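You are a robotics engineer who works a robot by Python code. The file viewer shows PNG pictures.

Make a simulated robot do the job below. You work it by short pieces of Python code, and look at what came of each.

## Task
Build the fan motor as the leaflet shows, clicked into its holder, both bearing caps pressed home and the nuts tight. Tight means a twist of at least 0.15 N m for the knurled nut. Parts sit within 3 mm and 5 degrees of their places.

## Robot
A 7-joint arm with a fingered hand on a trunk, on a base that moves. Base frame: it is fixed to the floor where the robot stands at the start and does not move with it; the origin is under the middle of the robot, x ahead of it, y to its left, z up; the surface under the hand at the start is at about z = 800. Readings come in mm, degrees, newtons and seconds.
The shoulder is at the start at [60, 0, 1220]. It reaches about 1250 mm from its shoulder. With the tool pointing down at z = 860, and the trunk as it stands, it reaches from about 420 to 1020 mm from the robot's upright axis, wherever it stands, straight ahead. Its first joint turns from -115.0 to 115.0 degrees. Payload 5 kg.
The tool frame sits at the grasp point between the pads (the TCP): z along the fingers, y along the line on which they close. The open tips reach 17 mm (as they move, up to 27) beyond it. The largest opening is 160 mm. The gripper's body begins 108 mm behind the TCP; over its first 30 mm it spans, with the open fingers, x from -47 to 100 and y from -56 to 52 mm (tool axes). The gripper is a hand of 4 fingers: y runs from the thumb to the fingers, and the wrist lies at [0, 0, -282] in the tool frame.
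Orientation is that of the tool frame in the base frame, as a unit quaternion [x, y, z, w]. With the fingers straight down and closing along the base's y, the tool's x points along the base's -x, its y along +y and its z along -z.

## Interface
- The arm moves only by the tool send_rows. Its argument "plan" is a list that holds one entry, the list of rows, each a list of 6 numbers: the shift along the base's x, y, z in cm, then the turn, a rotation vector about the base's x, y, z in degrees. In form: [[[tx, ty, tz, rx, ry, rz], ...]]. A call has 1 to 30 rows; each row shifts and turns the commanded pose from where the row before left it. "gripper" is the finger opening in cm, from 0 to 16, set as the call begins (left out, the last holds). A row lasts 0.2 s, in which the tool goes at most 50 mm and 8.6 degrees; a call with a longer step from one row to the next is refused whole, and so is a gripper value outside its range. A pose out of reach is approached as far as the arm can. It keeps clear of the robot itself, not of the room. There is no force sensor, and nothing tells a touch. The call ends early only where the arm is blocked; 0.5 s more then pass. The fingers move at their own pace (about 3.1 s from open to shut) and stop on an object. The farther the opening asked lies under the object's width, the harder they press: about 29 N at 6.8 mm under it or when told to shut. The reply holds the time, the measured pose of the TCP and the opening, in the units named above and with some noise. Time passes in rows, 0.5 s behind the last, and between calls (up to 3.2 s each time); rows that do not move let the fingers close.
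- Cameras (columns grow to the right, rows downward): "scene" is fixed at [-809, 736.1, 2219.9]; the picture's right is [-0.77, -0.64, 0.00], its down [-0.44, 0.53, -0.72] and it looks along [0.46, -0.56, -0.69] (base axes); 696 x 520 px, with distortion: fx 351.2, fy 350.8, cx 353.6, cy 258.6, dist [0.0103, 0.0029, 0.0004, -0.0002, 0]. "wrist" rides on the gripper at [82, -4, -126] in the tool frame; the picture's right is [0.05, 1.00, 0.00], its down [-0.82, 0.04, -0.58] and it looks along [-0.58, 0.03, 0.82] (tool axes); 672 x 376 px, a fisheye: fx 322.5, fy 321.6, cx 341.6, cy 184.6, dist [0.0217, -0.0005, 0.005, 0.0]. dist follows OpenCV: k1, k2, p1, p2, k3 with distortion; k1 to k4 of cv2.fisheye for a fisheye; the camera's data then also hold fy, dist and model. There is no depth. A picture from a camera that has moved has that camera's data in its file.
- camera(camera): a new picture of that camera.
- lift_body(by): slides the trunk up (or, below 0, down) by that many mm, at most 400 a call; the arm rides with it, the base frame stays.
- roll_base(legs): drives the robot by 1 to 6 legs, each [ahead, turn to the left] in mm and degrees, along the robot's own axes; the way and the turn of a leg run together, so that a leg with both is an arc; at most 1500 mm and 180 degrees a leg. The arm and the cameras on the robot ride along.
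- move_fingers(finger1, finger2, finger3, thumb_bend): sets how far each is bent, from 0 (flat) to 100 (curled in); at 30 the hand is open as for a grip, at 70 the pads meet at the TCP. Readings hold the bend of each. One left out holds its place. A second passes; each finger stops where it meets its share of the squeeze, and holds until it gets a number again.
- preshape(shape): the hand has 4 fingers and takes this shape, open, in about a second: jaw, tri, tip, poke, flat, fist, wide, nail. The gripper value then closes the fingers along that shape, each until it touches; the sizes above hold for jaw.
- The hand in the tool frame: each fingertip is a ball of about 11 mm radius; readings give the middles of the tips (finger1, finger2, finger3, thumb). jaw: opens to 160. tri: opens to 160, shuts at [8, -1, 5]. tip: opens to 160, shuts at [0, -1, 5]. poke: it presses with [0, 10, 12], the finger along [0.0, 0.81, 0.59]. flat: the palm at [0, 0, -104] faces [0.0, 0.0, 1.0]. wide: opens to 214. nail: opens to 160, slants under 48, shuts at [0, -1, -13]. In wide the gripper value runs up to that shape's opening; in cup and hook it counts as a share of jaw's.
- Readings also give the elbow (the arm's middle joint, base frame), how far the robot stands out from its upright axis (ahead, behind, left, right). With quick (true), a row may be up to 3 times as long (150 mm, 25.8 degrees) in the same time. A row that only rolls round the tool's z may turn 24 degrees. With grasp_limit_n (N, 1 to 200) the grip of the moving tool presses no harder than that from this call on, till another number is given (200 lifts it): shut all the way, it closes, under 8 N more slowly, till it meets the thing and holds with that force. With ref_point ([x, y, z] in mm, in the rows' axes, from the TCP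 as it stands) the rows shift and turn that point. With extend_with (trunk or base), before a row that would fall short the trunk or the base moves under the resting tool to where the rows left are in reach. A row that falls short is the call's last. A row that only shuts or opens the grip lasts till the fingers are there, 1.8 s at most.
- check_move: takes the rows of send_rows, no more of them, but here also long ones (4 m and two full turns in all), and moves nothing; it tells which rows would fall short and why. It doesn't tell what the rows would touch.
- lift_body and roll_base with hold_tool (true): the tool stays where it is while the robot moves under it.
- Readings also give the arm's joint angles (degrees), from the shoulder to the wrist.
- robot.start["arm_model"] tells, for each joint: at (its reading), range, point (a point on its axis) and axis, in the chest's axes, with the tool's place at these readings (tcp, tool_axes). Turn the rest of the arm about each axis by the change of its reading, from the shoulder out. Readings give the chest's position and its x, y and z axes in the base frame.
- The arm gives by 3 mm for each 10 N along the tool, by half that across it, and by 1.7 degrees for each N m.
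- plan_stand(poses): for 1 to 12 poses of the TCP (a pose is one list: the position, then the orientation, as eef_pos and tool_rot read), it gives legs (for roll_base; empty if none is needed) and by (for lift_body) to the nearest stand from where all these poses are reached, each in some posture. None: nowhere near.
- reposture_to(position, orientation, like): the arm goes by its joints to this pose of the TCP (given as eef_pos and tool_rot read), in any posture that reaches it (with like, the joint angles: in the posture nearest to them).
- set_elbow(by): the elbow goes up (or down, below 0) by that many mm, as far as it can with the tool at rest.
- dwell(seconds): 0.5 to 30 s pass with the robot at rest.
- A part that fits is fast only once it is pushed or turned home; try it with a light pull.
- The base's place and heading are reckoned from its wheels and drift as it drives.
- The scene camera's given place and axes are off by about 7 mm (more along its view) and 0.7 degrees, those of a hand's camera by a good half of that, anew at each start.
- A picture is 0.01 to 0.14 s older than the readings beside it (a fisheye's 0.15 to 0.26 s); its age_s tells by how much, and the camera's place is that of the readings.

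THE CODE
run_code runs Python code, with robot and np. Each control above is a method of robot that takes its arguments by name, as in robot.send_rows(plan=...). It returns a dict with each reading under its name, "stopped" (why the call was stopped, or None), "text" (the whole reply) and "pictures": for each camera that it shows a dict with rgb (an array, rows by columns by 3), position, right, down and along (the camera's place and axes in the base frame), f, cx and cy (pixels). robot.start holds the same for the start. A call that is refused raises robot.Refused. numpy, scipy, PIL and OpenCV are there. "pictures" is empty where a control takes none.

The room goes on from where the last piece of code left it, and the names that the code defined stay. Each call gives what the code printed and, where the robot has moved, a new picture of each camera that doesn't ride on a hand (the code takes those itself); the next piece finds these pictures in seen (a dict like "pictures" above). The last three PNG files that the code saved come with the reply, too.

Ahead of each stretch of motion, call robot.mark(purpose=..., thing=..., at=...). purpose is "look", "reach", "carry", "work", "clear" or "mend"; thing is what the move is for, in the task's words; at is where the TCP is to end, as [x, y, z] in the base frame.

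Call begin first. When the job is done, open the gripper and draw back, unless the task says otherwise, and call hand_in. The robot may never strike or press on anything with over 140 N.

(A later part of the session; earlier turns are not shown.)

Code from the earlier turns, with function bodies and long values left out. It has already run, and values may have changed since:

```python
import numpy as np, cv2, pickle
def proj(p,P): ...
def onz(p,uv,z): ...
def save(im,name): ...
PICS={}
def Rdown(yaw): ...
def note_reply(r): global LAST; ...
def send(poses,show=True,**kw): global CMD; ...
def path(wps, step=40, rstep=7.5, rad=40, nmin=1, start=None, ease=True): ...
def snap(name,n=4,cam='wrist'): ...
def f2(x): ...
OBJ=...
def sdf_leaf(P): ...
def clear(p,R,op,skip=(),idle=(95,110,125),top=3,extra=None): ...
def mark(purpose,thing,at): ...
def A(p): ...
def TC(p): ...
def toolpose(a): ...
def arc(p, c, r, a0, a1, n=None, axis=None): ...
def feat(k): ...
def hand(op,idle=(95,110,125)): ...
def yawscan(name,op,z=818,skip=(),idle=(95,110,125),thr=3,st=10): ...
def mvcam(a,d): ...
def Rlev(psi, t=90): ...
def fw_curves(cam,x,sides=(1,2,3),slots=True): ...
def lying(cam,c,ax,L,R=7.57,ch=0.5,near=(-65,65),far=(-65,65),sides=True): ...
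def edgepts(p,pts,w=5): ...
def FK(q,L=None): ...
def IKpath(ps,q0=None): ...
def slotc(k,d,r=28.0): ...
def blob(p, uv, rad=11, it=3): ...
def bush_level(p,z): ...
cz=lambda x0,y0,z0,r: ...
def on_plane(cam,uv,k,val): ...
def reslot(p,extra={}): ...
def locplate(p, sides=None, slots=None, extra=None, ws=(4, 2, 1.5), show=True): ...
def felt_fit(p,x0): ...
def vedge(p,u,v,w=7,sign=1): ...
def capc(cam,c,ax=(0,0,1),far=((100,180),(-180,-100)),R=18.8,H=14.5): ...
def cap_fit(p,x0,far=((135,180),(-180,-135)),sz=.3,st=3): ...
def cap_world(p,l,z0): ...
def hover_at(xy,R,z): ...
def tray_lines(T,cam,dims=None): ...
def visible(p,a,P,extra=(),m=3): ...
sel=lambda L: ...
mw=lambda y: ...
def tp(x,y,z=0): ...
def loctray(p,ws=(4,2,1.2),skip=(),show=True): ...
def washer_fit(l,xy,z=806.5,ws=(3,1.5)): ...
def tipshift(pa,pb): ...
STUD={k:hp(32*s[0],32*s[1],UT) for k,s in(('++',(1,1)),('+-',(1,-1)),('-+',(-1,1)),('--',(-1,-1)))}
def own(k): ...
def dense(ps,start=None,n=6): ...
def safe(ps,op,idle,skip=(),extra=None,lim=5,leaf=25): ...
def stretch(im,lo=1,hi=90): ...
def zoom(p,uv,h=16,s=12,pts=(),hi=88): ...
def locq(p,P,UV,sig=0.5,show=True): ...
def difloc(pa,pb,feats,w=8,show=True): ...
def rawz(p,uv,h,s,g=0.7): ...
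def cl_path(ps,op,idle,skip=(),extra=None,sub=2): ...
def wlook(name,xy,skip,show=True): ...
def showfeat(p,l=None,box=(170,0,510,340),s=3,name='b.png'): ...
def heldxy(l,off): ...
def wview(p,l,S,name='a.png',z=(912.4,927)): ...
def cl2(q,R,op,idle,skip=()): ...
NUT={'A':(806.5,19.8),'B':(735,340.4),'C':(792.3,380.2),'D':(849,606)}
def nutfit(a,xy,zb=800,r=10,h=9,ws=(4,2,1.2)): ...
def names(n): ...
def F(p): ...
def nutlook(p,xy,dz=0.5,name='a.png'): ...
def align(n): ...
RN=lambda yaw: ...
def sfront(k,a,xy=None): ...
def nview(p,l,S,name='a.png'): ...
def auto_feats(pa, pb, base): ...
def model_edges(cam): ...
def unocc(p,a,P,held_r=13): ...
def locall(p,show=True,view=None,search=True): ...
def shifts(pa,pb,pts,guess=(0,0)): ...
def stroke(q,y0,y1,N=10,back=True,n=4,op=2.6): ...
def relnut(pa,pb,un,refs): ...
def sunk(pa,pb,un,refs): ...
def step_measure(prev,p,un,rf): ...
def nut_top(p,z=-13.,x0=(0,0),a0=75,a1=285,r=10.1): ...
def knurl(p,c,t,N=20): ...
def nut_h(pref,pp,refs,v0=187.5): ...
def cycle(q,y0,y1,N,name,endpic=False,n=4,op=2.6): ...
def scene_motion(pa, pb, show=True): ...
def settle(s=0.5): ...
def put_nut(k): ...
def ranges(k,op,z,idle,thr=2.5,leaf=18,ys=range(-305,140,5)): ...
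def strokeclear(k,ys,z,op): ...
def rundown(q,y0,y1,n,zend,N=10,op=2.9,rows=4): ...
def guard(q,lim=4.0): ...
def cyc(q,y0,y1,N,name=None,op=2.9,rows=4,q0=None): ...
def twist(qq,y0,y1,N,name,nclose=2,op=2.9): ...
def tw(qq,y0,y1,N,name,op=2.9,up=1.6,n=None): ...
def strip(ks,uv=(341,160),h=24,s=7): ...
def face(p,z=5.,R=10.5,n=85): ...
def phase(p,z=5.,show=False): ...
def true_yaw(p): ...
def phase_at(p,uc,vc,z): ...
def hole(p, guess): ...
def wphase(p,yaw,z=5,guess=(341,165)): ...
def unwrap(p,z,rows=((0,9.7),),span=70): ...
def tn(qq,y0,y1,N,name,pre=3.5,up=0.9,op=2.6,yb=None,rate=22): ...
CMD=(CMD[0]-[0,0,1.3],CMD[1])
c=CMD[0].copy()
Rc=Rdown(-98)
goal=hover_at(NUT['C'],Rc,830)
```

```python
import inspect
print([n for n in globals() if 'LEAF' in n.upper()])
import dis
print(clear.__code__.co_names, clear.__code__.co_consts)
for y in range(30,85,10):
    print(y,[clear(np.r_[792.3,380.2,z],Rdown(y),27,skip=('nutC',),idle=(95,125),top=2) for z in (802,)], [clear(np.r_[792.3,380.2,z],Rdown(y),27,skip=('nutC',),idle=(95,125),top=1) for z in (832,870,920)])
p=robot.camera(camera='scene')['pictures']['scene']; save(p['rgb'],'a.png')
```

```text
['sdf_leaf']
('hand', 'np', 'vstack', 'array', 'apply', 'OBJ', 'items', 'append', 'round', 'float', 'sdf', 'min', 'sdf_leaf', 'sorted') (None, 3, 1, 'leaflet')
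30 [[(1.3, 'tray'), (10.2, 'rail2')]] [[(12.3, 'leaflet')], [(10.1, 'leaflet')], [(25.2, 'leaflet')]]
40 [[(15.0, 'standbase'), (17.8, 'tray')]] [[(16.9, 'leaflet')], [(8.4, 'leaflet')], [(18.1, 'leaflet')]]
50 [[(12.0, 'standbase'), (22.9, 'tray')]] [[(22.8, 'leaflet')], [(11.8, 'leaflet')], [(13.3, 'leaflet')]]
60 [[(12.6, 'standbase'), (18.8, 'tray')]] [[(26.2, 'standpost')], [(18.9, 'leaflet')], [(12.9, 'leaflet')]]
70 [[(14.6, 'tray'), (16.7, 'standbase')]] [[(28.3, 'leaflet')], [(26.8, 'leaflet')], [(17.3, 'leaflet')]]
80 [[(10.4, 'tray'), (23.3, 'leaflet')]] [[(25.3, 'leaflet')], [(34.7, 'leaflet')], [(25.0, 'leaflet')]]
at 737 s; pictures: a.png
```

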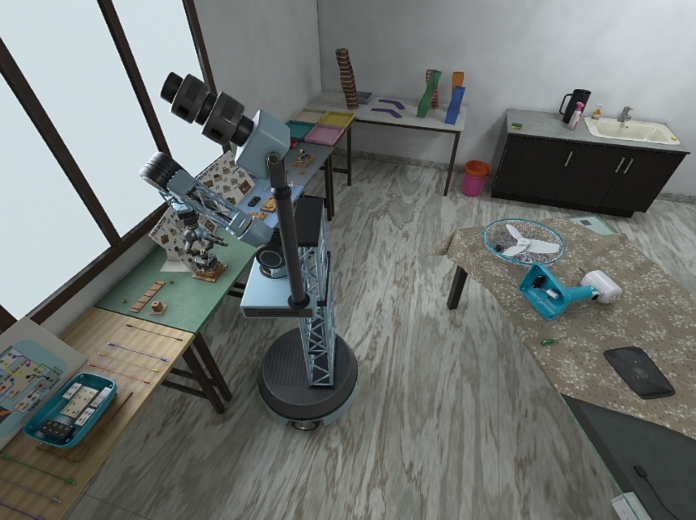

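```python
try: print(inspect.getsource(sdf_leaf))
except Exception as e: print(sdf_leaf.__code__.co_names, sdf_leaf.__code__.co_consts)
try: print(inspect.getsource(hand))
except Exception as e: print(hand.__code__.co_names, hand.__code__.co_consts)
H=hand(27,(95,125)); print(H.shape)
def near_leaf(q,R,op=27,idle=(95,125)):
    H=hand(op,idle); P=q+R.apply(H[:,:3]); d=sdf_leaf(P)-H[:,3]; i=np.argmin(d); return round(float(d[i]),1),H[i].round(0).tolist(),P[i].round(0).tolist()
for y in (50,60,70,80):
    for z in (802,832,870,900,930,960): print(y,z,near_leaf(np.r_[792.3,380.2,z],Rdown(y)))
```

```text
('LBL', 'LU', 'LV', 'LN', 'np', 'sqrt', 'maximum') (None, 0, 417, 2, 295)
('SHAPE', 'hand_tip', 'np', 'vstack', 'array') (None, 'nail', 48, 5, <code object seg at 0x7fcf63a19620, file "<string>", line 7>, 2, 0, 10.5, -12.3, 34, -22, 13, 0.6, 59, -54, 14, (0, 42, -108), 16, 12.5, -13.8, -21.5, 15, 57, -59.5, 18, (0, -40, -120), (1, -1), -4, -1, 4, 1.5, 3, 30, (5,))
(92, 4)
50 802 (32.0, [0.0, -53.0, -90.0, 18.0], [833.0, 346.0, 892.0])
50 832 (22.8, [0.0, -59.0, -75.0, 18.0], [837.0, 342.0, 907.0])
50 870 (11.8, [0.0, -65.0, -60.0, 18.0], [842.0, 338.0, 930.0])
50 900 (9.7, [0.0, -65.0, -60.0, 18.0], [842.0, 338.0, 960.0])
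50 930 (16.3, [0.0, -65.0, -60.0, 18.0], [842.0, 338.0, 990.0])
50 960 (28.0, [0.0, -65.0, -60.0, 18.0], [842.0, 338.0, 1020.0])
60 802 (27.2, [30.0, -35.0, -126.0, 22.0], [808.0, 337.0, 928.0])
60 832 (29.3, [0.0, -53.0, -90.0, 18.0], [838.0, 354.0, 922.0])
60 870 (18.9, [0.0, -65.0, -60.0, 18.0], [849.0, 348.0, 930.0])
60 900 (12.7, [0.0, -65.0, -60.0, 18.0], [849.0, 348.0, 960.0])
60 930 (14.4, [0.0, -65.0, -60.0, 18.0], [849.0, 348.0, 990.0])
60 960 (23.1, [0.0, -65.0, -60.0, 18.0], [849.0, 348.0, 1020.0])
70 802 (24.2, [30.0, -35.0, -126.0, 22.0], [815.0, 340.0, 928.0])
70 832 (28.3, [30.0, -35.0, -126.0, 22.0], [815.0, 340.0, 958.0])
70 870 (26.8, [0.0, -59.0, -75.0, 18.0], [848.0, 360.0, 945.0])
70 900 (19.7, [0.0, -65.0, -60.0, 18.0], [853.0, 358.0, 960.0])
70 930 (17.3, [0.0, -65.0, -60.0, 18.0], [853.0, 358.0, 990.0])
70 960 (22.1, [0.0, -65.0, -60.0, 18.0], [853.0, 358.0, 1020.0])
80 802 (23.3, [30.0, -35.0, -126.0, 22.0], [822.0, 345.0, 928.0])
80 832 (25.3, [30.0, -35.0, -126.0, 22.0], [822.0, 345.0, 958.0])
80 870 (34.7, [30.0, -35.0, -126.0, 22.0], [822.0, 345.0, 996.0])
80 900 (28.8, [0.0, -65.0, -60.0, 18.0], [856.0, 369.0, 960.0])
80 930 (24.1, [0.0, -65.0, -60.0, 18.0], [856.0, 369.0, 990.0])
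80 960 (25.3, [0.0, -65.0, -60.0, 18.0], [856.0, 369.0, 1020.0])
at 737 s; pictures: none, as the robot has not moved
```

```python
YC=68
qh=hover_at(np.array([792.3,380.2]),Rdown(YC),832.)
print(qh)
wps=[(np.r_[CMD[0][:2],965.],Rdown(-190)),(np.array([722,212,1006.]),Rdown(-150)),(np.array([700,262,1008.]),Rdown(-75)),(np.array([705,320,995.]),Rdown(0)),(np.array([738,378,940.]),Rdown(55)),(np.array([778,386,868.]),Rdown(YC)),(qh,Rdown(YC))]
ps=path(wps,step=40,rstep=8.2,rad=25)
for q,R in ps:
    print(q.round(0),round(float(np.degrees(np.arctan2(*(-R.as_matrix()[:2,0])[::-1]))),0),clear(q,R,27,skip=('nut+-','stud2','nutC'),idle=(95,125),top=1),near_leaf(q,R)[0])
```

```text
[791.0019426  379.52444923 832.        ]
[756. 177. 935.] 170.0 [(22.4, 'fplate')] 99.2
[752. 181. 965.] 172.0 [(26.4, 'shaft')] 117.3
[747. 186. 975.] -180.0 [(22.3, 'shaft')] 127.2
[741. 193. 984.] -172.0 [(21.3, 'shaft')] 138.1
[734. 200. 992.] -164.0 [(23.7, 'shaft')] 148.8
[727. 208. 998.] -156.0 [(24.0, 'shaft')] 149.6
[ 722.  215. 1003.] -148.0 [(26.4, 'shaft')] 143.5
[ 719.  220. 1004.] -140.0 [(28.7, 'shaft')] 132.4
[ 717.  225. 1006.] -132.0 [(31.4, 'shaft')] 121.4
[ 714.  229. 1006.] -124.0 [(34.8, 'shaft')] 110.7
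[ 712.  235. 1007.] -116.0 [(38.9, 'shaft')] 100.5
[ 710.  240. 1007.] -108.0 [(43.8, 'shaft')] 88.5
[ 708.  245. 1007.] -100.0 [(49.3, 'shaft')] 77.4
[ 706.  251. 1007.] -92.0 [(55.5, 'shaft')] 67.6
[ 704.  256. 1007.] -84.0 [(59.8, 'leaflet')] 59.8
[ 703.  262. 1006.] -76.0 [(59.3, 'leaflet')] 59.3
[ 702.  268. 1006.] -68.0 [(63.0, 'leaflet')] 63.0
[ 702.  274. 1005.] -60.0 [(54.7, 'leaflet')] 54.7
[ 702.  280. 1004.] -52.0 [(55.8, 'leaflet')] 55.8
[ 702.  286. 1003.] -44.0 [(65.8, 'leaflet')] 65.8
[ 703.  292. 1001.] -36.0 [(64.9, 'shaft')] 81.7
[ 703.  298. 1000.] -28.0 [(63.5, 'shaft')] 95.7
[704. 304. 998.] -20.0 [(62.7, 'shaft')] 110.4
[705. 310. 996.] -12.0 [(62.8, 'shaft')] 125.7
[706. 315. 994.] -4.0 [(64.2, 'shaft')] 140.8
[708. 323. 990.] 4.0 [(68.2, 'shaft')] 144.5
[712. 332. 983.] 12.0 [(74.7, 'shaft')] 133.8
[717. 341. 975.] 20.0 [(75.1, 'stud3')] 119.4
[722. 349. 967.] 28.0 [(78.0, 'stud3')] 105.4
[726. 358. 959.] 36.0 [(84.4, 'stud3')] 92.8
[731. 366. 951.] 44.0 [(81.8, 'leaflet')] 81.8
[736. 372. 942.] 52.0 [(69.5, 'leaflet')] 69.5
[750. 380. 919.] 59.0 [(48.8, 'leaflet')] 48.8
[768. 384. 885.] 65.0 [(32.8, 'leaflet')] 32.8
[784. 383. 850.] 68.0 [(26.8, 'standpost')] 34.6
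[791. 380. 832.] 68.0 [(29.9, 'leaflet')] 29.9
at 737 s; pictures: none, as the robot has not moved
```

```python
mark('clear','knurled nut',ps[1][0])
mark('reach','third knurled nut',np.r_[qh[:2],802])
send(ps[:30],gripper=2.7,show=False); print(LAST['t'],LAST['stopped'],LAST['eef_pos'],LAST['joint angles'])
assert not LAST['stopped']
send(ps[30:]+[ps[-1]]*2); 
p=snap('c_0'); y,w=nutlook(p,np.array([792.3,380.2]),dz=-2); save(p['rgb'],'b.png'); print(LAST['joint angles'],LAST["joints allow a turn about the tool's z of"])
```

```text
743.2 None [724.9, 358.4, 957.1] [23.9, 35.5, 11.8, 112.8, -12.9, 33.1, -88.5]
t 745.0 pos [791.0, 380.1, 829.0] err [-0.   0.6 -3. ] rerr [ 0.16 -0.03  0.08] grip 27.0 stop None q [26.8, 52.6, 15.4, 100.6, -24.8, 30.0, -112.7]
fit [791.08 375.86   8.29   6.03] sd [0.12 0.18 0.14 0.59] used 31/50 rms 0.76
nut [791.08 375.86   8.29   6.03] top in tool [ 4.14 -1.64 17.38]
[26.8, 52.6, 15.4, 100.6, -24.8, 30.0, -112.7] [350.0, -90.0]
at 745 s; pictures: scene, a.png, b.png
```

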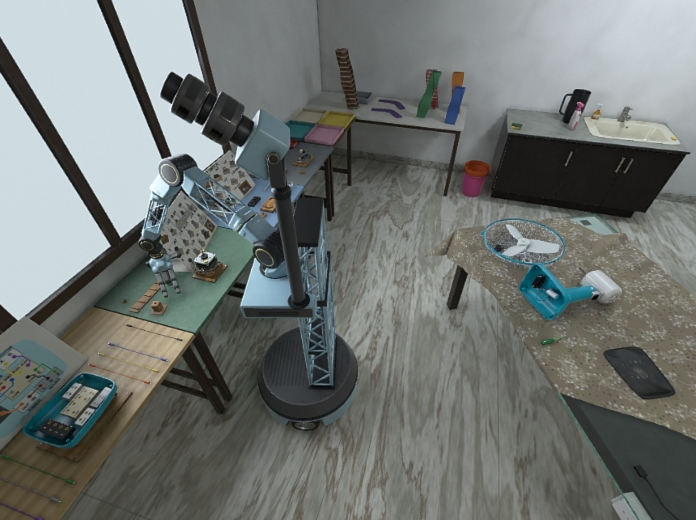

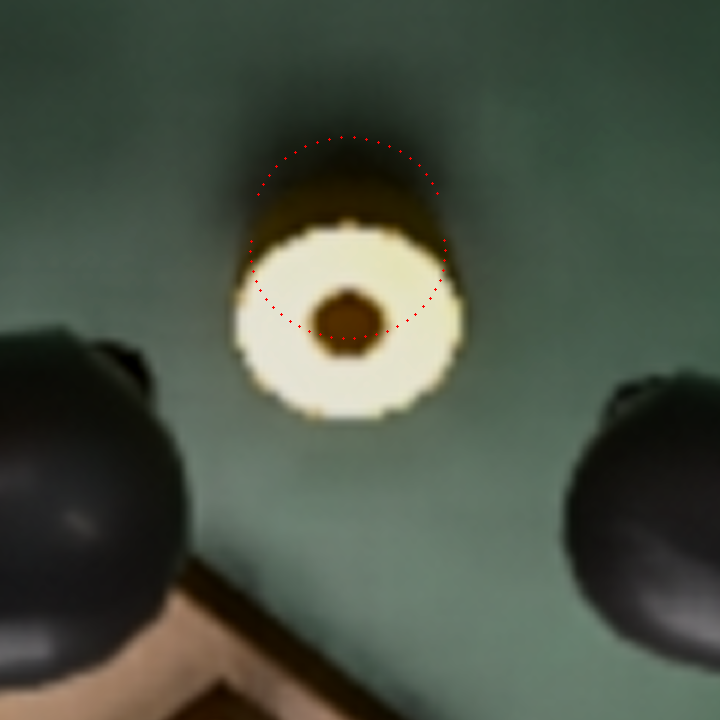

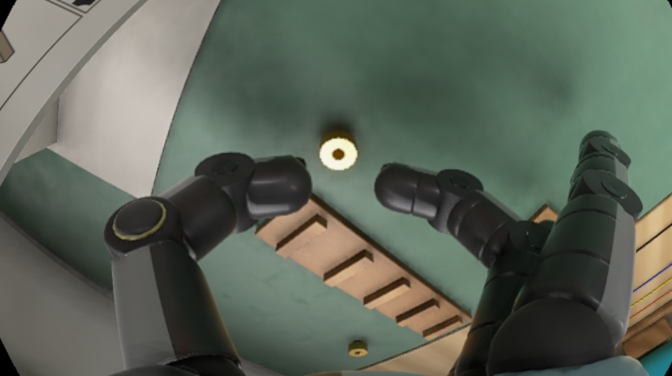

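```python
def topfit(p,dz=-2,z=812.6,box=(305,125,375,200)):
    a=A(p); e,Rt=toolpose(a); a=mvcam(a,np.r_[0,0,p['cmd'][0][2]+dz-e[2],0,0,0]); e,Rt=toolpose(a)
    c=p['rgb'][box[1]:box[3],box[0]:box[2]].astype(float); mk=(c[...,0]>170)&(c[...,1]>160)
    from scipy.ndimage import binary_fill_holes
    mk=binary_fill_holes(mk); yy,xx=np.nonzero(mk); P=np.array([np.ravel(onz(a,np.array([x+box[0]+.5,y+box[1]+.5]),z)) for x,y in zip(xx,yy)])
    c=P.mean(0); r=np.sqrt(2*((P-c)**2).sum(1).mean()); return c,r,Rt.inv().apply(c-e),e
for z in (811.5,812.6,813.6): print(z,[np.round(v,2) for v in topfit(p,z=z)])
```

```text
811.5 [array([793.03, 382.11, 811.5 ]), np.float64(9.71), array([-2.38, -1.12, 18.51]), array([791.07, 380.24, 830.  ])]
812.6 [array([792.81, 381.49, 812.6 ]), np.float64(9.63), array([-1.73, -1.15, 17.41]), array([791.07, 380.24, 830.  ])]
813.6 [array([792.61, 380.93, 813.6 ]), np.float64(9.57), array([-1.14, -1.17, 16.41]), array([791.07, 380.24, 830.  ])]
at 745 s; pictures: none, as the robot has not moved
```

```python
R=Rdown(YC); qg=np.r_[(qh+R.apply([-1.4,-0.85,0]))[:2],802.0]
send([(np.r_[qg[:2],820.],R),(np.r_[qg[:2],809.],R),(np.r_[qg[:2],804.],R),(qg,R),(qg,R)])
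p=snap('c_1'); print([np.round(v,2) for v in topfit(p,dz=-1.5,box=(305,150,375,230))]); print(LAST['fingertips'])
save(rawz(p,(340,190),60,6,0.8),'a.png')
```

```text
t 746.1 pos [792.4, 382.4, 799.4] err [ 0.1  1.9 -2.6] rerr [ 0.16 -0.03  0.08] grip 27.0 stop None q [26.1, 55.5, 14.5, 99.4, -25.6, 28.2, -112.0]
[array([792.48, 380.75, 812.6 ]), np.float64(9.62), array([  0.68,  -0.65, -12.1 ]), array([792.14, 381.67, 800.5 ])]
[[29.9, 125.1, -15.4], [0.3, 24.8, -11.6], [-30.5, 121.9, -13.5], [-0.1, -26.1, -14.2]]
at 746 s; pictures: scene, a.png
```

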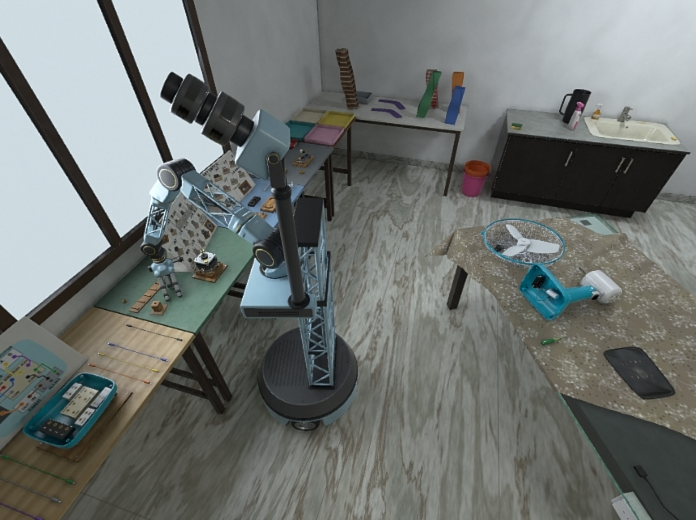

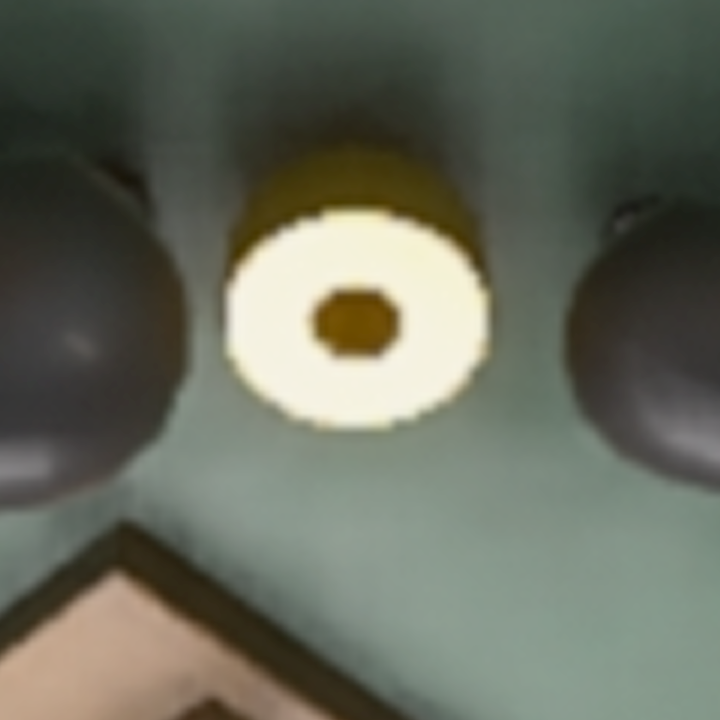

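```python
send([(qg,R)]*4,gripper=0,grasp_limit_n=10); print(LAST['fingertips'])
mark('carry','third knurled nut',np.r_[STUD['--'][:2],917])
send([(qg+[0,0,d],R) for d in (4,11,19,27,34,34,34)]); print(LAST['fingertips'])
p=snap('c_2'); save(rawz(p,(340,190),60,6,0.8),'a.png'); save(p['rgb'],'b.png')
```

```text
t 748.0 pos [790.9, 382.5, 800.5] err [-1.4  2.  -1.5] rerr [0.6  0.96 0.08] grip 15.0 stop None q [27.2, 55.7, 15.7, 98.9, -25.0, 29.4, -113.0]
[[29.6, 111.9, -4.8], [1.0, 16.5, -12.1], [-29.9, 111.9, -4.0], [0.4, -21.1, -14.1]]
t 749.9 pos [791.4, 380.9, 834.2] err [-0.9  0.4 -1.8] rerr [ 0.13 -0.19  0.14] grip 14.2 stop None q [27.1, 52.3, 15.8, 100.5, -25.0, 30.4, -112.6]
[[30.4, 95.2, 3.9], [1.0, 16.5, -12.1], [-29.1, 96.5, 2.6], [0.4, -21.1, -14.1]]
at 750 s; pictures: scene, a.png, b.png
```

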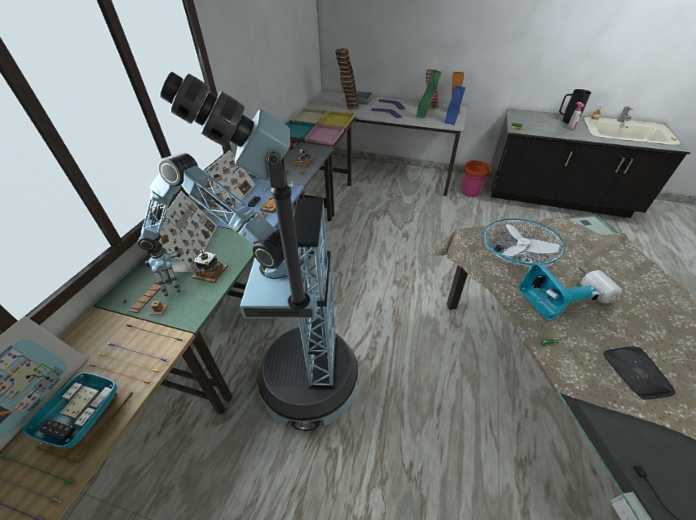

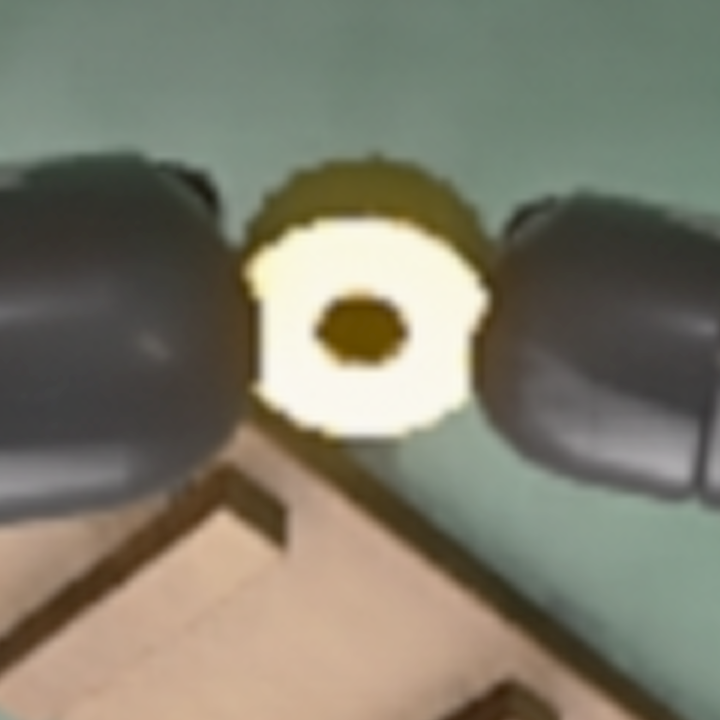

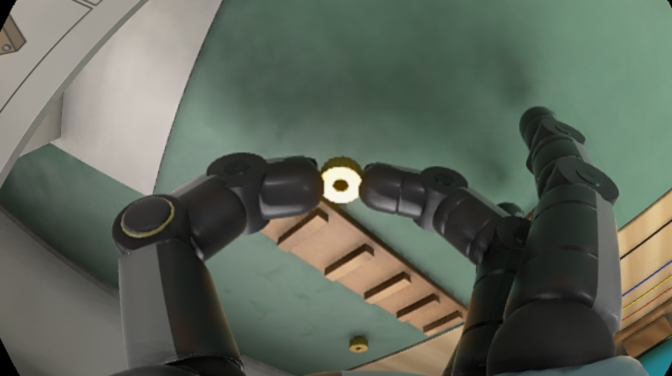

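```python
t=TC(p)
for z in (-11.5,-12,-12.5,-13): print(z,np.ravel(onz(t,np.array([340.3,184.7]),z)).round(2))
OBJ.pop('nutC',None)
YS=92; R1=Rdown(YS)
qv=hover_at(STUD['--'][:2],R1,942.); print(qv)
wps=[(np.array([778,384,872.]),Rdown(YC)),(np.array([735,345,960.]),Rdown(72)),(np.array([690,240,1000.]),Rdown(80)),(np.array([686,160,995.]),Rdown(90)),(np.r_[qv[:2],965.],R1),(qv,R1)]
ps=path(wps,step=38,rstep=7,rad=30)
for q,R in ps:
    print(q.round(0),round(float(np.degrees(np.arctan2(*(-R.as_matrix()[:2,0])[::-1]))),0),clear(q,R,15,idle=(95,110),top=2,extra=[[0.7,-1.4,-7,10.]]),near_leaf(q,R,15)[0])
```

```text
-11.5 [ -0.07  -0.32 -11.5 ]
-12 [  0.29  -0.35 -12.  ]
-12.5 [  0.65  -0.37 -12.5 ]
-13 [  1.01  -0.39 -13.  ]
[696.02226003 150.1783475  942.        ]
[786. 382. 852.] 68.0 [(34.7, 'leaflet'), (37.4, 'standpost')] 34.7
[772. 378. 885.] 69.0 [(31.0, 'leaflet'), (47.7, 'standpost')] 31.0
[757. 365. 915.] 70.0 [(37.9, 'leaflet'), (76.2, 'standpost')] 37.9
[743. 351. 944.] 71.0 [(58.0, 'leaflet'), (96.2, 'fplate')] 58.0
[728. 328. 966.] 73.0 [(81.7, 'leaflet'), (86.8, 'stud3')] 81.7
[715. 297. 978.] 76.0 [(71.1, 'stud3'), (77.6, 'fplate')] 103.4
[701. 267. 990.] 78.0 [(55.9, 'shaft'), (67.4, 'stud3')] 128.5
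[691. 234. 998.] 81.0 [(33.0, 'shaft'), (69.9, 'fcap')] 153.1
[688. 198. 997.] 85.0 [(20.2, 'shaft'), (65.7, 'fcap')] 171.6
[688. 164. 990.] 90.0 [(23.5, 'shaft'), (61.2, 'fcap')] 184.2
[696. 151. 960.] 92.0 [(24.7, 'shaft'), (29.8, 'stud0')] 169.0
[696. 150. 942.] 92.0 [(12.0, 'stud0'), (22.9, 'fcap')] 159.3
at 750 s; pictures: none, as the robot has not moved
```

```python
NT=np.array([0.65,-0.37,-12.5]); NB=NT+[0,0,12.6]
send(ps+[ps[-1]]*3); print(LAST['fingertips'])
p=snap('c_3'); save(p['rgb'],'a.png'); showfeat(p,name='b.png')
```

```text
t 753.0 pos [695.2, 151.5, 939.4] err [-0.8  1.3 -2.6] rerr [0.16 0.   0.11] grip 13.6 stop None q [54.4, 32.9, 23.8, 125.9, -29.2, 26.3, -148.7]
[[29.9, 94.2, 4.8], [0.0, 16.5, -11.8], [-29.8, 96.5, 3.9], [0.1, -20.1, -14.7]]
at 753 s; pictures: scene, a.png, b.png
```

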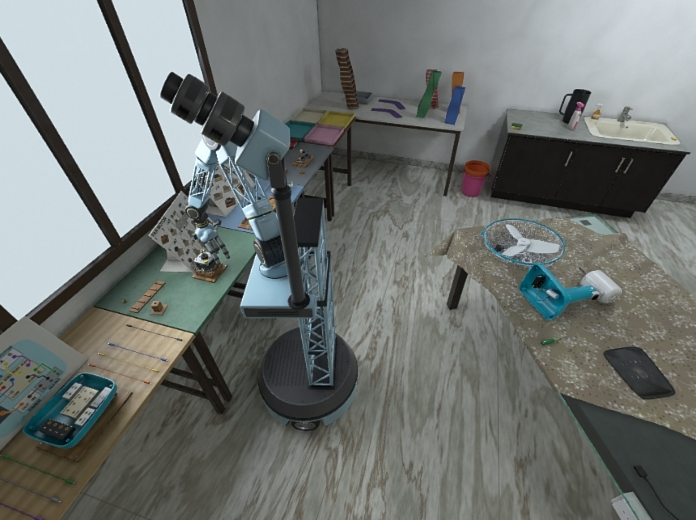

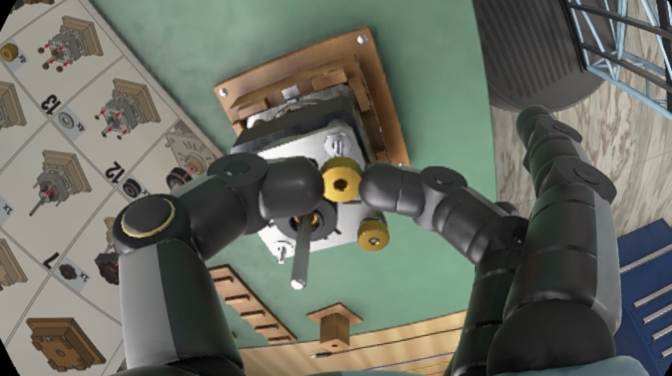

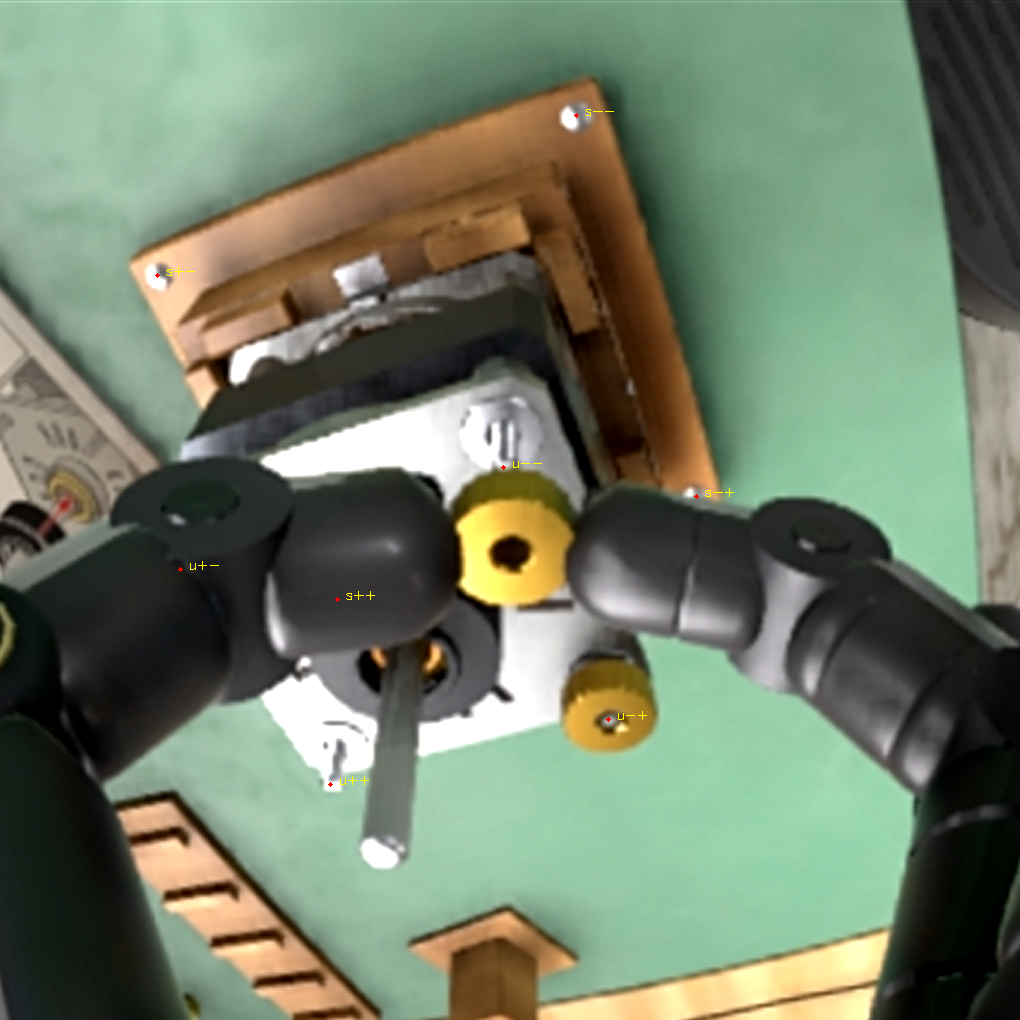

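```python
a=A(p)
ims=[]
for k in ['s--','s+-','u-+','u++']:
    u=proj(a,feat(k))[0]; x0,y0=int(u[0])-12,int(u[1])-12; im=rawz(p,u,12,14,1.3).copy(); cv2.circle(im,(int((u[0]-x0)*14),int((u[1]-y0)*14)),2,(255,0,0),-1); ims.append(im); print(k,u.round(1),x0,y0)
save(np.vstack([np.hstack(ims[:2]),np.hstack(ims[2:])]),'a.png')
im=rawz(p,(339,168),40,11,1.3).copy(); x0,y0=299,128
for P in [np.r_[STUD['--'][:2],z] for z in (913.4,920,927.3)]+list(arc(a,np.r_[STUD['--'][:2],913.5],7.5,0,360,24)):
    u=proj(a,P)[0]; cv2.circle(im,(int((u[0]-x0)*11),int((u[1]-y0)*11)),2,(255,0,0),-1)
t=TC(p)
for P in list(arc(t,NT,9.7,0,360,24))+[NT]:
    u=proj(t,P)[0]; cv2.circle(im,(int((u[0]-x0)*11),int((u[1]-y0)*11)),2,(0,0,255),-1)
save(im,'b.png')
```

```text
s-- [362.2  38.4] 350 26
s+- [222.4  91.8] 210 79
u-+ [372.7 239.8] 360 227
u++ [280.1 261.5] 268 249
at 753 s; pictures: a.png, b.png
```

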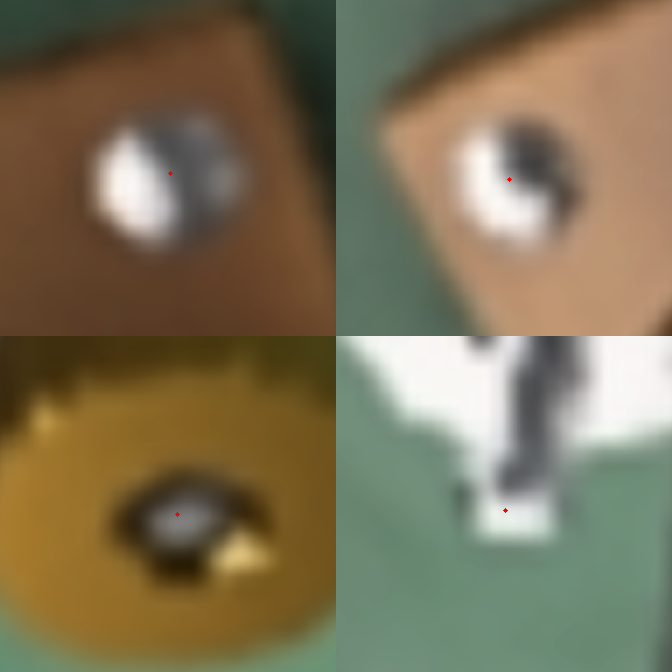

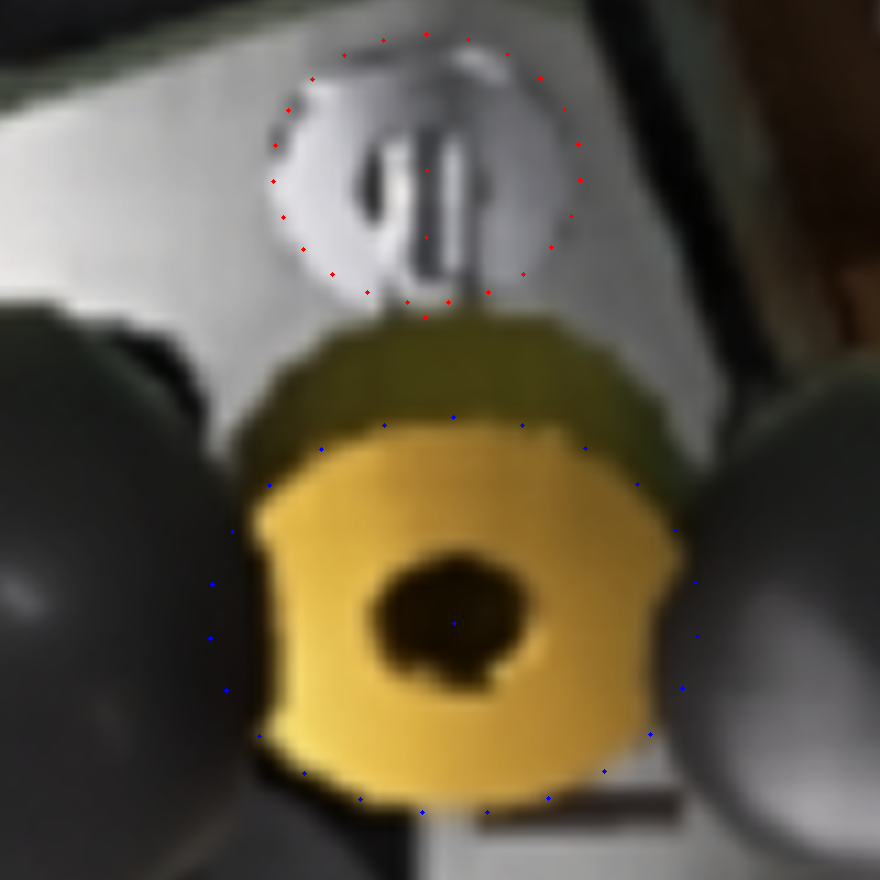

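```python
P=[feat('s--'),feat('s+-'),feat('u-+'),feat('u++'),np.r_[STUD['--'][:2],913.4]]
UV=[(350+169/14,26+178/14),(210+(514-336)/14,79+183/14),(360+186/14,227+(521-336)/14),(268+(514-336)/14,249+(517-336)/14),(299+425/11,128+178/11)]
l=locq(p,P,UV); e,Rt=toolpose(l); print('tcp',e.round(2),'nut bottom',heldxy(l,NB).round(2),'top',heldxy(l,NT).round(2),'stud',STUD['--'].round(2))
print('tcp-cmd',(e-CMD[0]).round(2))
```

```text
loc [ 0.14 -0.32 -0.08  0.03 -0.   -0.09] res [[0.2, -0.0], [-0.2, 0.2], [-0.3, -0.1], [-0.2, -0.0], [0.4, -0.1]]
tcp [696.   150.92 939.41] nut bottom [696.39 150.28 939.3 ] top [696.39 150.23 951.9 ] stud [697.42 151.43 926.29]
tcp-cmd [-0.03  0.74 -2.59]
at 753 s; pictures: none, as the robot has not moved
```

```python
q=np.r_[CMD[0][:2]+[1.03,1.15],932.3]
send([(q+[0,0,4],R1),(q,R1),(q,R1),(q,R1),(q,R1)])
p0=p; p=snap('c_4')
l=difloc(p0,p,[((362.1,38.7),feat('s--')[2]),((222.7,92.1),feat('s+-')[2]),((373.3,240.2),926.3),((280.7,261.9),926.3),((297.7,284),976.),((290,93),850.)])
e,Rt=toolpose(l); print('tcp',e.round(2),'nut bottom',heldxy(l,NB).round(2),'stud',STUD['--'].round(2))
showfeat(p,l,name='a.png')
im=rawz(p,(339,168),40,11,1.3).copy(); x0,y0=299,128
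for P_ in [np.r_[STUD['--'][:2],z] for z in (913.4,920,927.3)]+list(arc(l,np.r_[STUD['--'][:2],913.5],7.5,0,360,24)):
    u=proj(l,P_)[0]; cv2.circle(im,(int((u[0]-x0)*11),int((u[1]-y0)*11)),2,(255,0,0),-1)
for P_ in list(arc(t,NT,9.7,0,360,24))+[NT]:
    u=proj(t,P_)[0]; cv2.circle(im,(int((u[0]-x0)*11),int((u[1]-y0)*11)),2,(0,0,255),-1)
save(im,'b.png')
```

```text
t 754.1 pos [696.3, 152.1, 931.3] err [-0.8  0.8 -1. ] rerr [0.16 0.   0.11] grip 13.7 stop None q [53.6, 33.9, 22.9, 125.8, -29.9, 25.4, -147.9]
loc [ 0.21  0.35 -0.89 -0.   -0.01 -0.03] res [[-0.1, -0.1], [-0.1, -0.1], [-0.1, -0.1], [-0.2, 0.1], [0.1, -0.0], [0.4, 0.3]]
tcp [696.85 152.45 930.47] nut bottom [697.24 151.82 930.37] stud [697.42 151.43 926.29]
at 754 s; pictures: scene, a.png, b.png
```

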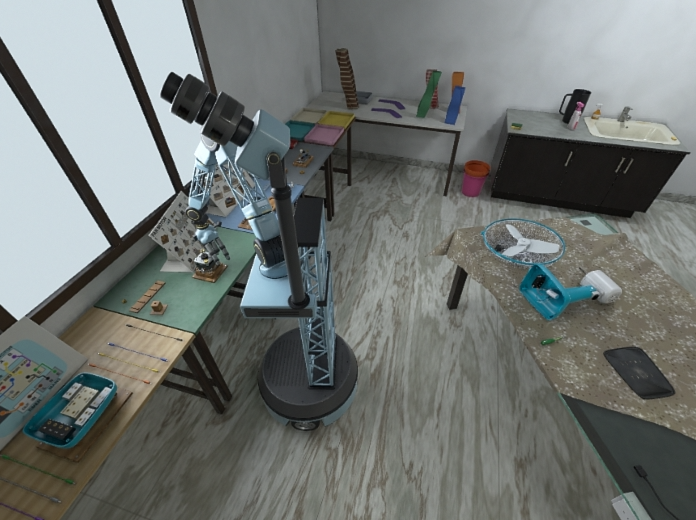

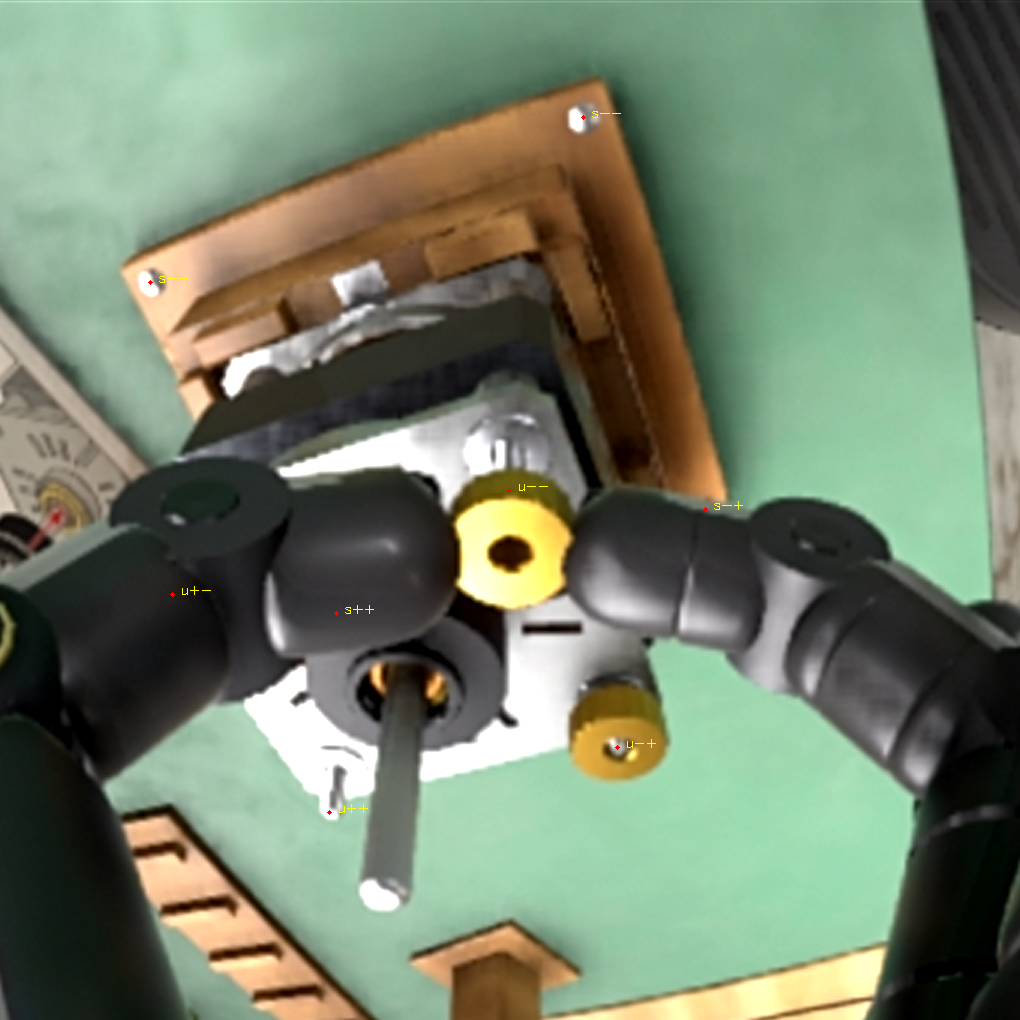

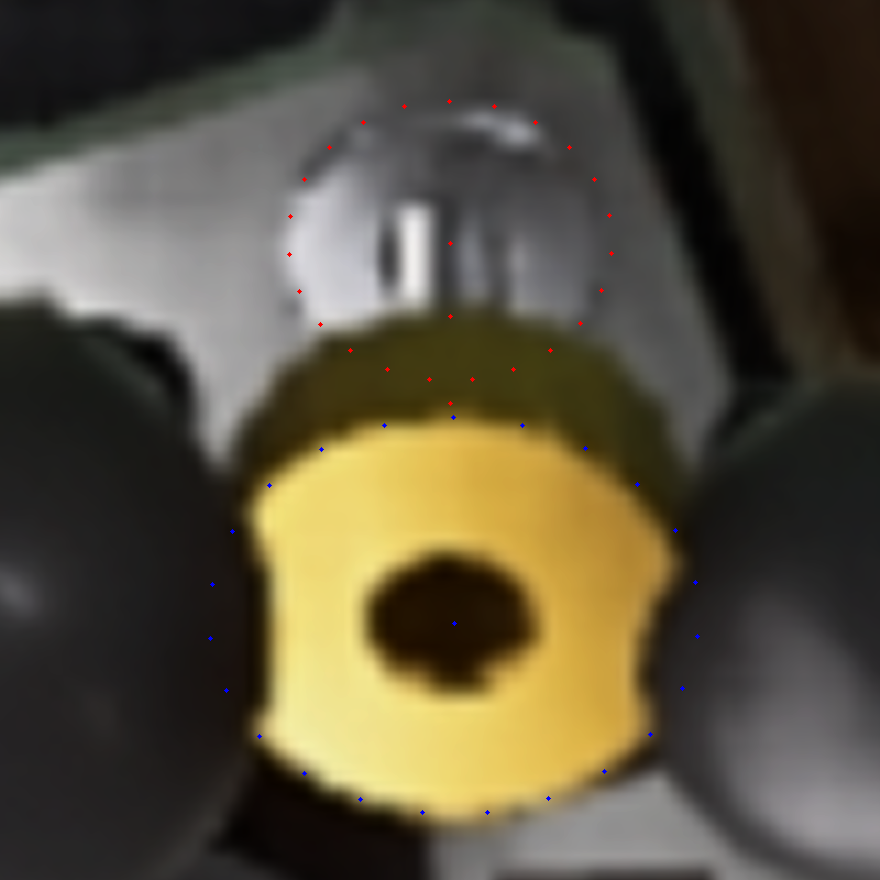

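```python
qx=CMD[0][:2]+[0.15,-0.3]
send([(np.r_[qx,z],R1) for z in (929,926,923,920.5,918.5,917.5,917.5,917.5)]); print(LAST['fingertips'])
p1=p; p=snap('c_5')
def loc_c(p0,p): 
    return difloc(p0,p,[((362.1,38.7),feat('s--')[2]),((222.7,92.1),feat('s+-')[2]),((373.3,240.2),926.3),((280.7,261.9),926.3),((297.7,284),976.)])
l=loc_c(PICS['c_3'],p)
e,Rt=toolpose(l); print('tcp',e.round(2),'nut top',heldxy(l,NT).round(2),'stud',STUD['--'].round(2))
im=rawz(p,(339,178),40,11,1.0).copy(); x0,y0=299,138
for P_ in list(arc(t,NT,9.7,0,360,24))+[NT]:
    u=proj(t,P_)[0]; cv2.circle(im,(int((u[0]-x0)*11),int((u[1]-y0)*11)),2,(0,0,255),-1)
save(im,'b.png')
```

```text
t 755.8 pos [697.1, 151.1, 919.4] err [-0.1  0.1  1.9] rerr [ 0.25 -0.24  0.11] grip 11.8 stop None q [52.5, 35.0, 21.6, 125.8, -31.1, 23.8, -146.8]
[[29.9, 94.2, 4.8], [0.2, 14.3, -13.1], [-29.0, 95.0, 4.9], [-0.1, -19.6, -14.8]]
loc [-0.23  0.03  0.53 -0.03 -0.03 -0.08] res [[0.2, 0.0], [0.0, 0.0], [-0.4, -0.5], [-0.2, 0.1], [0.2, 0.2]]
tcp [697.32 151.7  919.08] nut top [697.64 151.   931.58] stud [697.42 151.43 926.29]
at 756 s; pictures: scene, b.png
```

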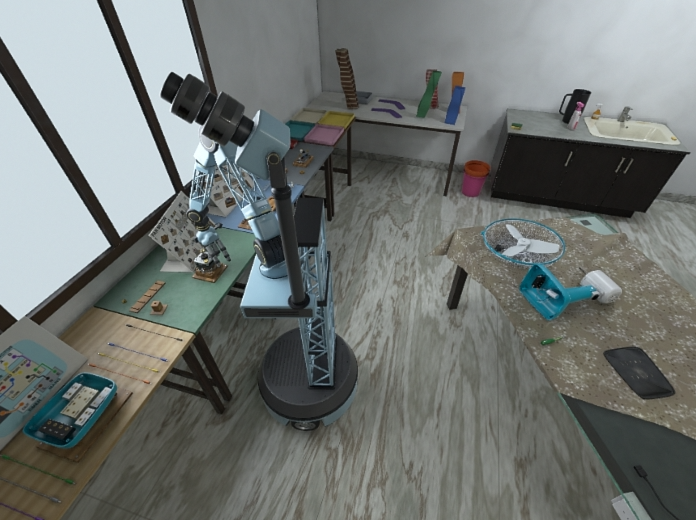

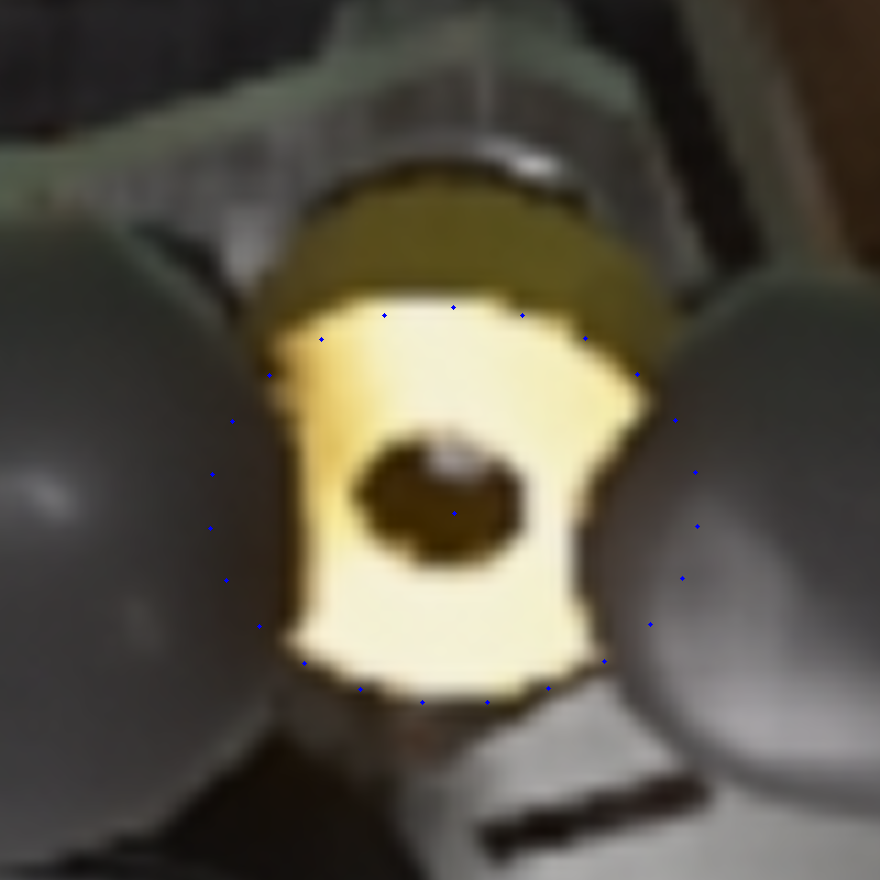

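```python
put_nut('--')
for z in (916,914.5,913):
    print(z,[(y,c[0],c[1][:5]) for y in (104,100,96,92,46,42,38,34,30) for c in [clear(np.r_[STUD['--'][:2],z],Rdown(y),25,skip=('stud0','nut--','fplate','coil'),idle=(95,125),top=1)[0]]])
```

```text
916 [(104, -0.9, 'nut+-'), (100, 0.6, 'nut+-'), (96, 2.6, 'nut+-'), (92, 5.0, 'nut+-'), (46, 6.5, 'nut-+'), (42, 4.3, 'nut-+'), (38, 2.5, 'nut-+'), (34, 1.1, 'nut-+'), (30, 0.2, 'nut-+')]
914.5 [(104, -2.0, 'nut+-'), (100, -0.3, 'nut+-'), (96, 1.8, 'nut+-'), (92, 4.3, 'nut+-'), (46, 5.8, 'nut-+'), (42, 3.4, 'nut-+'), (38, 1.5, 'nut-+'), (34, -0.0, 'nut-+'), (30, -1.0, 'nut-+')]
913 [(104, -2.9, 'nut+-'), (100, -1.1, 'nut+-'), (96, 1.1, 'nut+-'), (92, 3.7, 'nut+-'), (46, 5.1, 'nut-+'), (42, 2.7, 'nut-+'), (38, 0.6, 'nut-+'), (34, -1.0, 'nut-+'), (30, -2.1, 'nut-+')]
at 756 s; pictures: none, as the robot has not moved
```

```python
mark('work','third knurled nut',np.r_[STUD['--'][:2],914])
q=np.r_[qx,917.5]
send([(q,Rdown(y)) for y in np.linspace(92,42,4)[1:]]); print(LAST['fingertips'])
q=np.r_[qx,917.4]
send([(q,Rdown(y)) for y in list(np.linspace(42,94,4))+[94]*2],gripper=2.5); print(guard(q))
p=snap('c_6'); print(phase(p,-15)); save(rawz(p,(339,185),50,8,1.0),'a.png'); save(p['rgb'],'b.png')
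```

```text
t 756.9 pos [697.2, 152.7, 918.1] err [-0.   1.7  0.6] rerr [-0.13 -0.3   0.2 ] grip 11.7 stop None q [42.4, 33.5, 9.9, 125.8, -15.5, 21.4, -110.8]
[[29.9, 94.2, 4.8], [0.2, 14.3, -13.1], [-29.0, 95.0, 4.9], [-0.1, -19.6, -14.8]]
t 759.3 pos [695.6, 152.4, 915.2] err [-1.6  1.4 -2.2] rerr [ 0.49 -0.14  0.21] grip 24.9 stop None q [52.6, 35.4, 21.6, 125.8, -31.1, 23.6, -149.1]
[-1.1 -0.3 -0.7]
(13.6, array([-0.1, -1.2]))
at 759 s; pictures: scene, a.png, b.png
```

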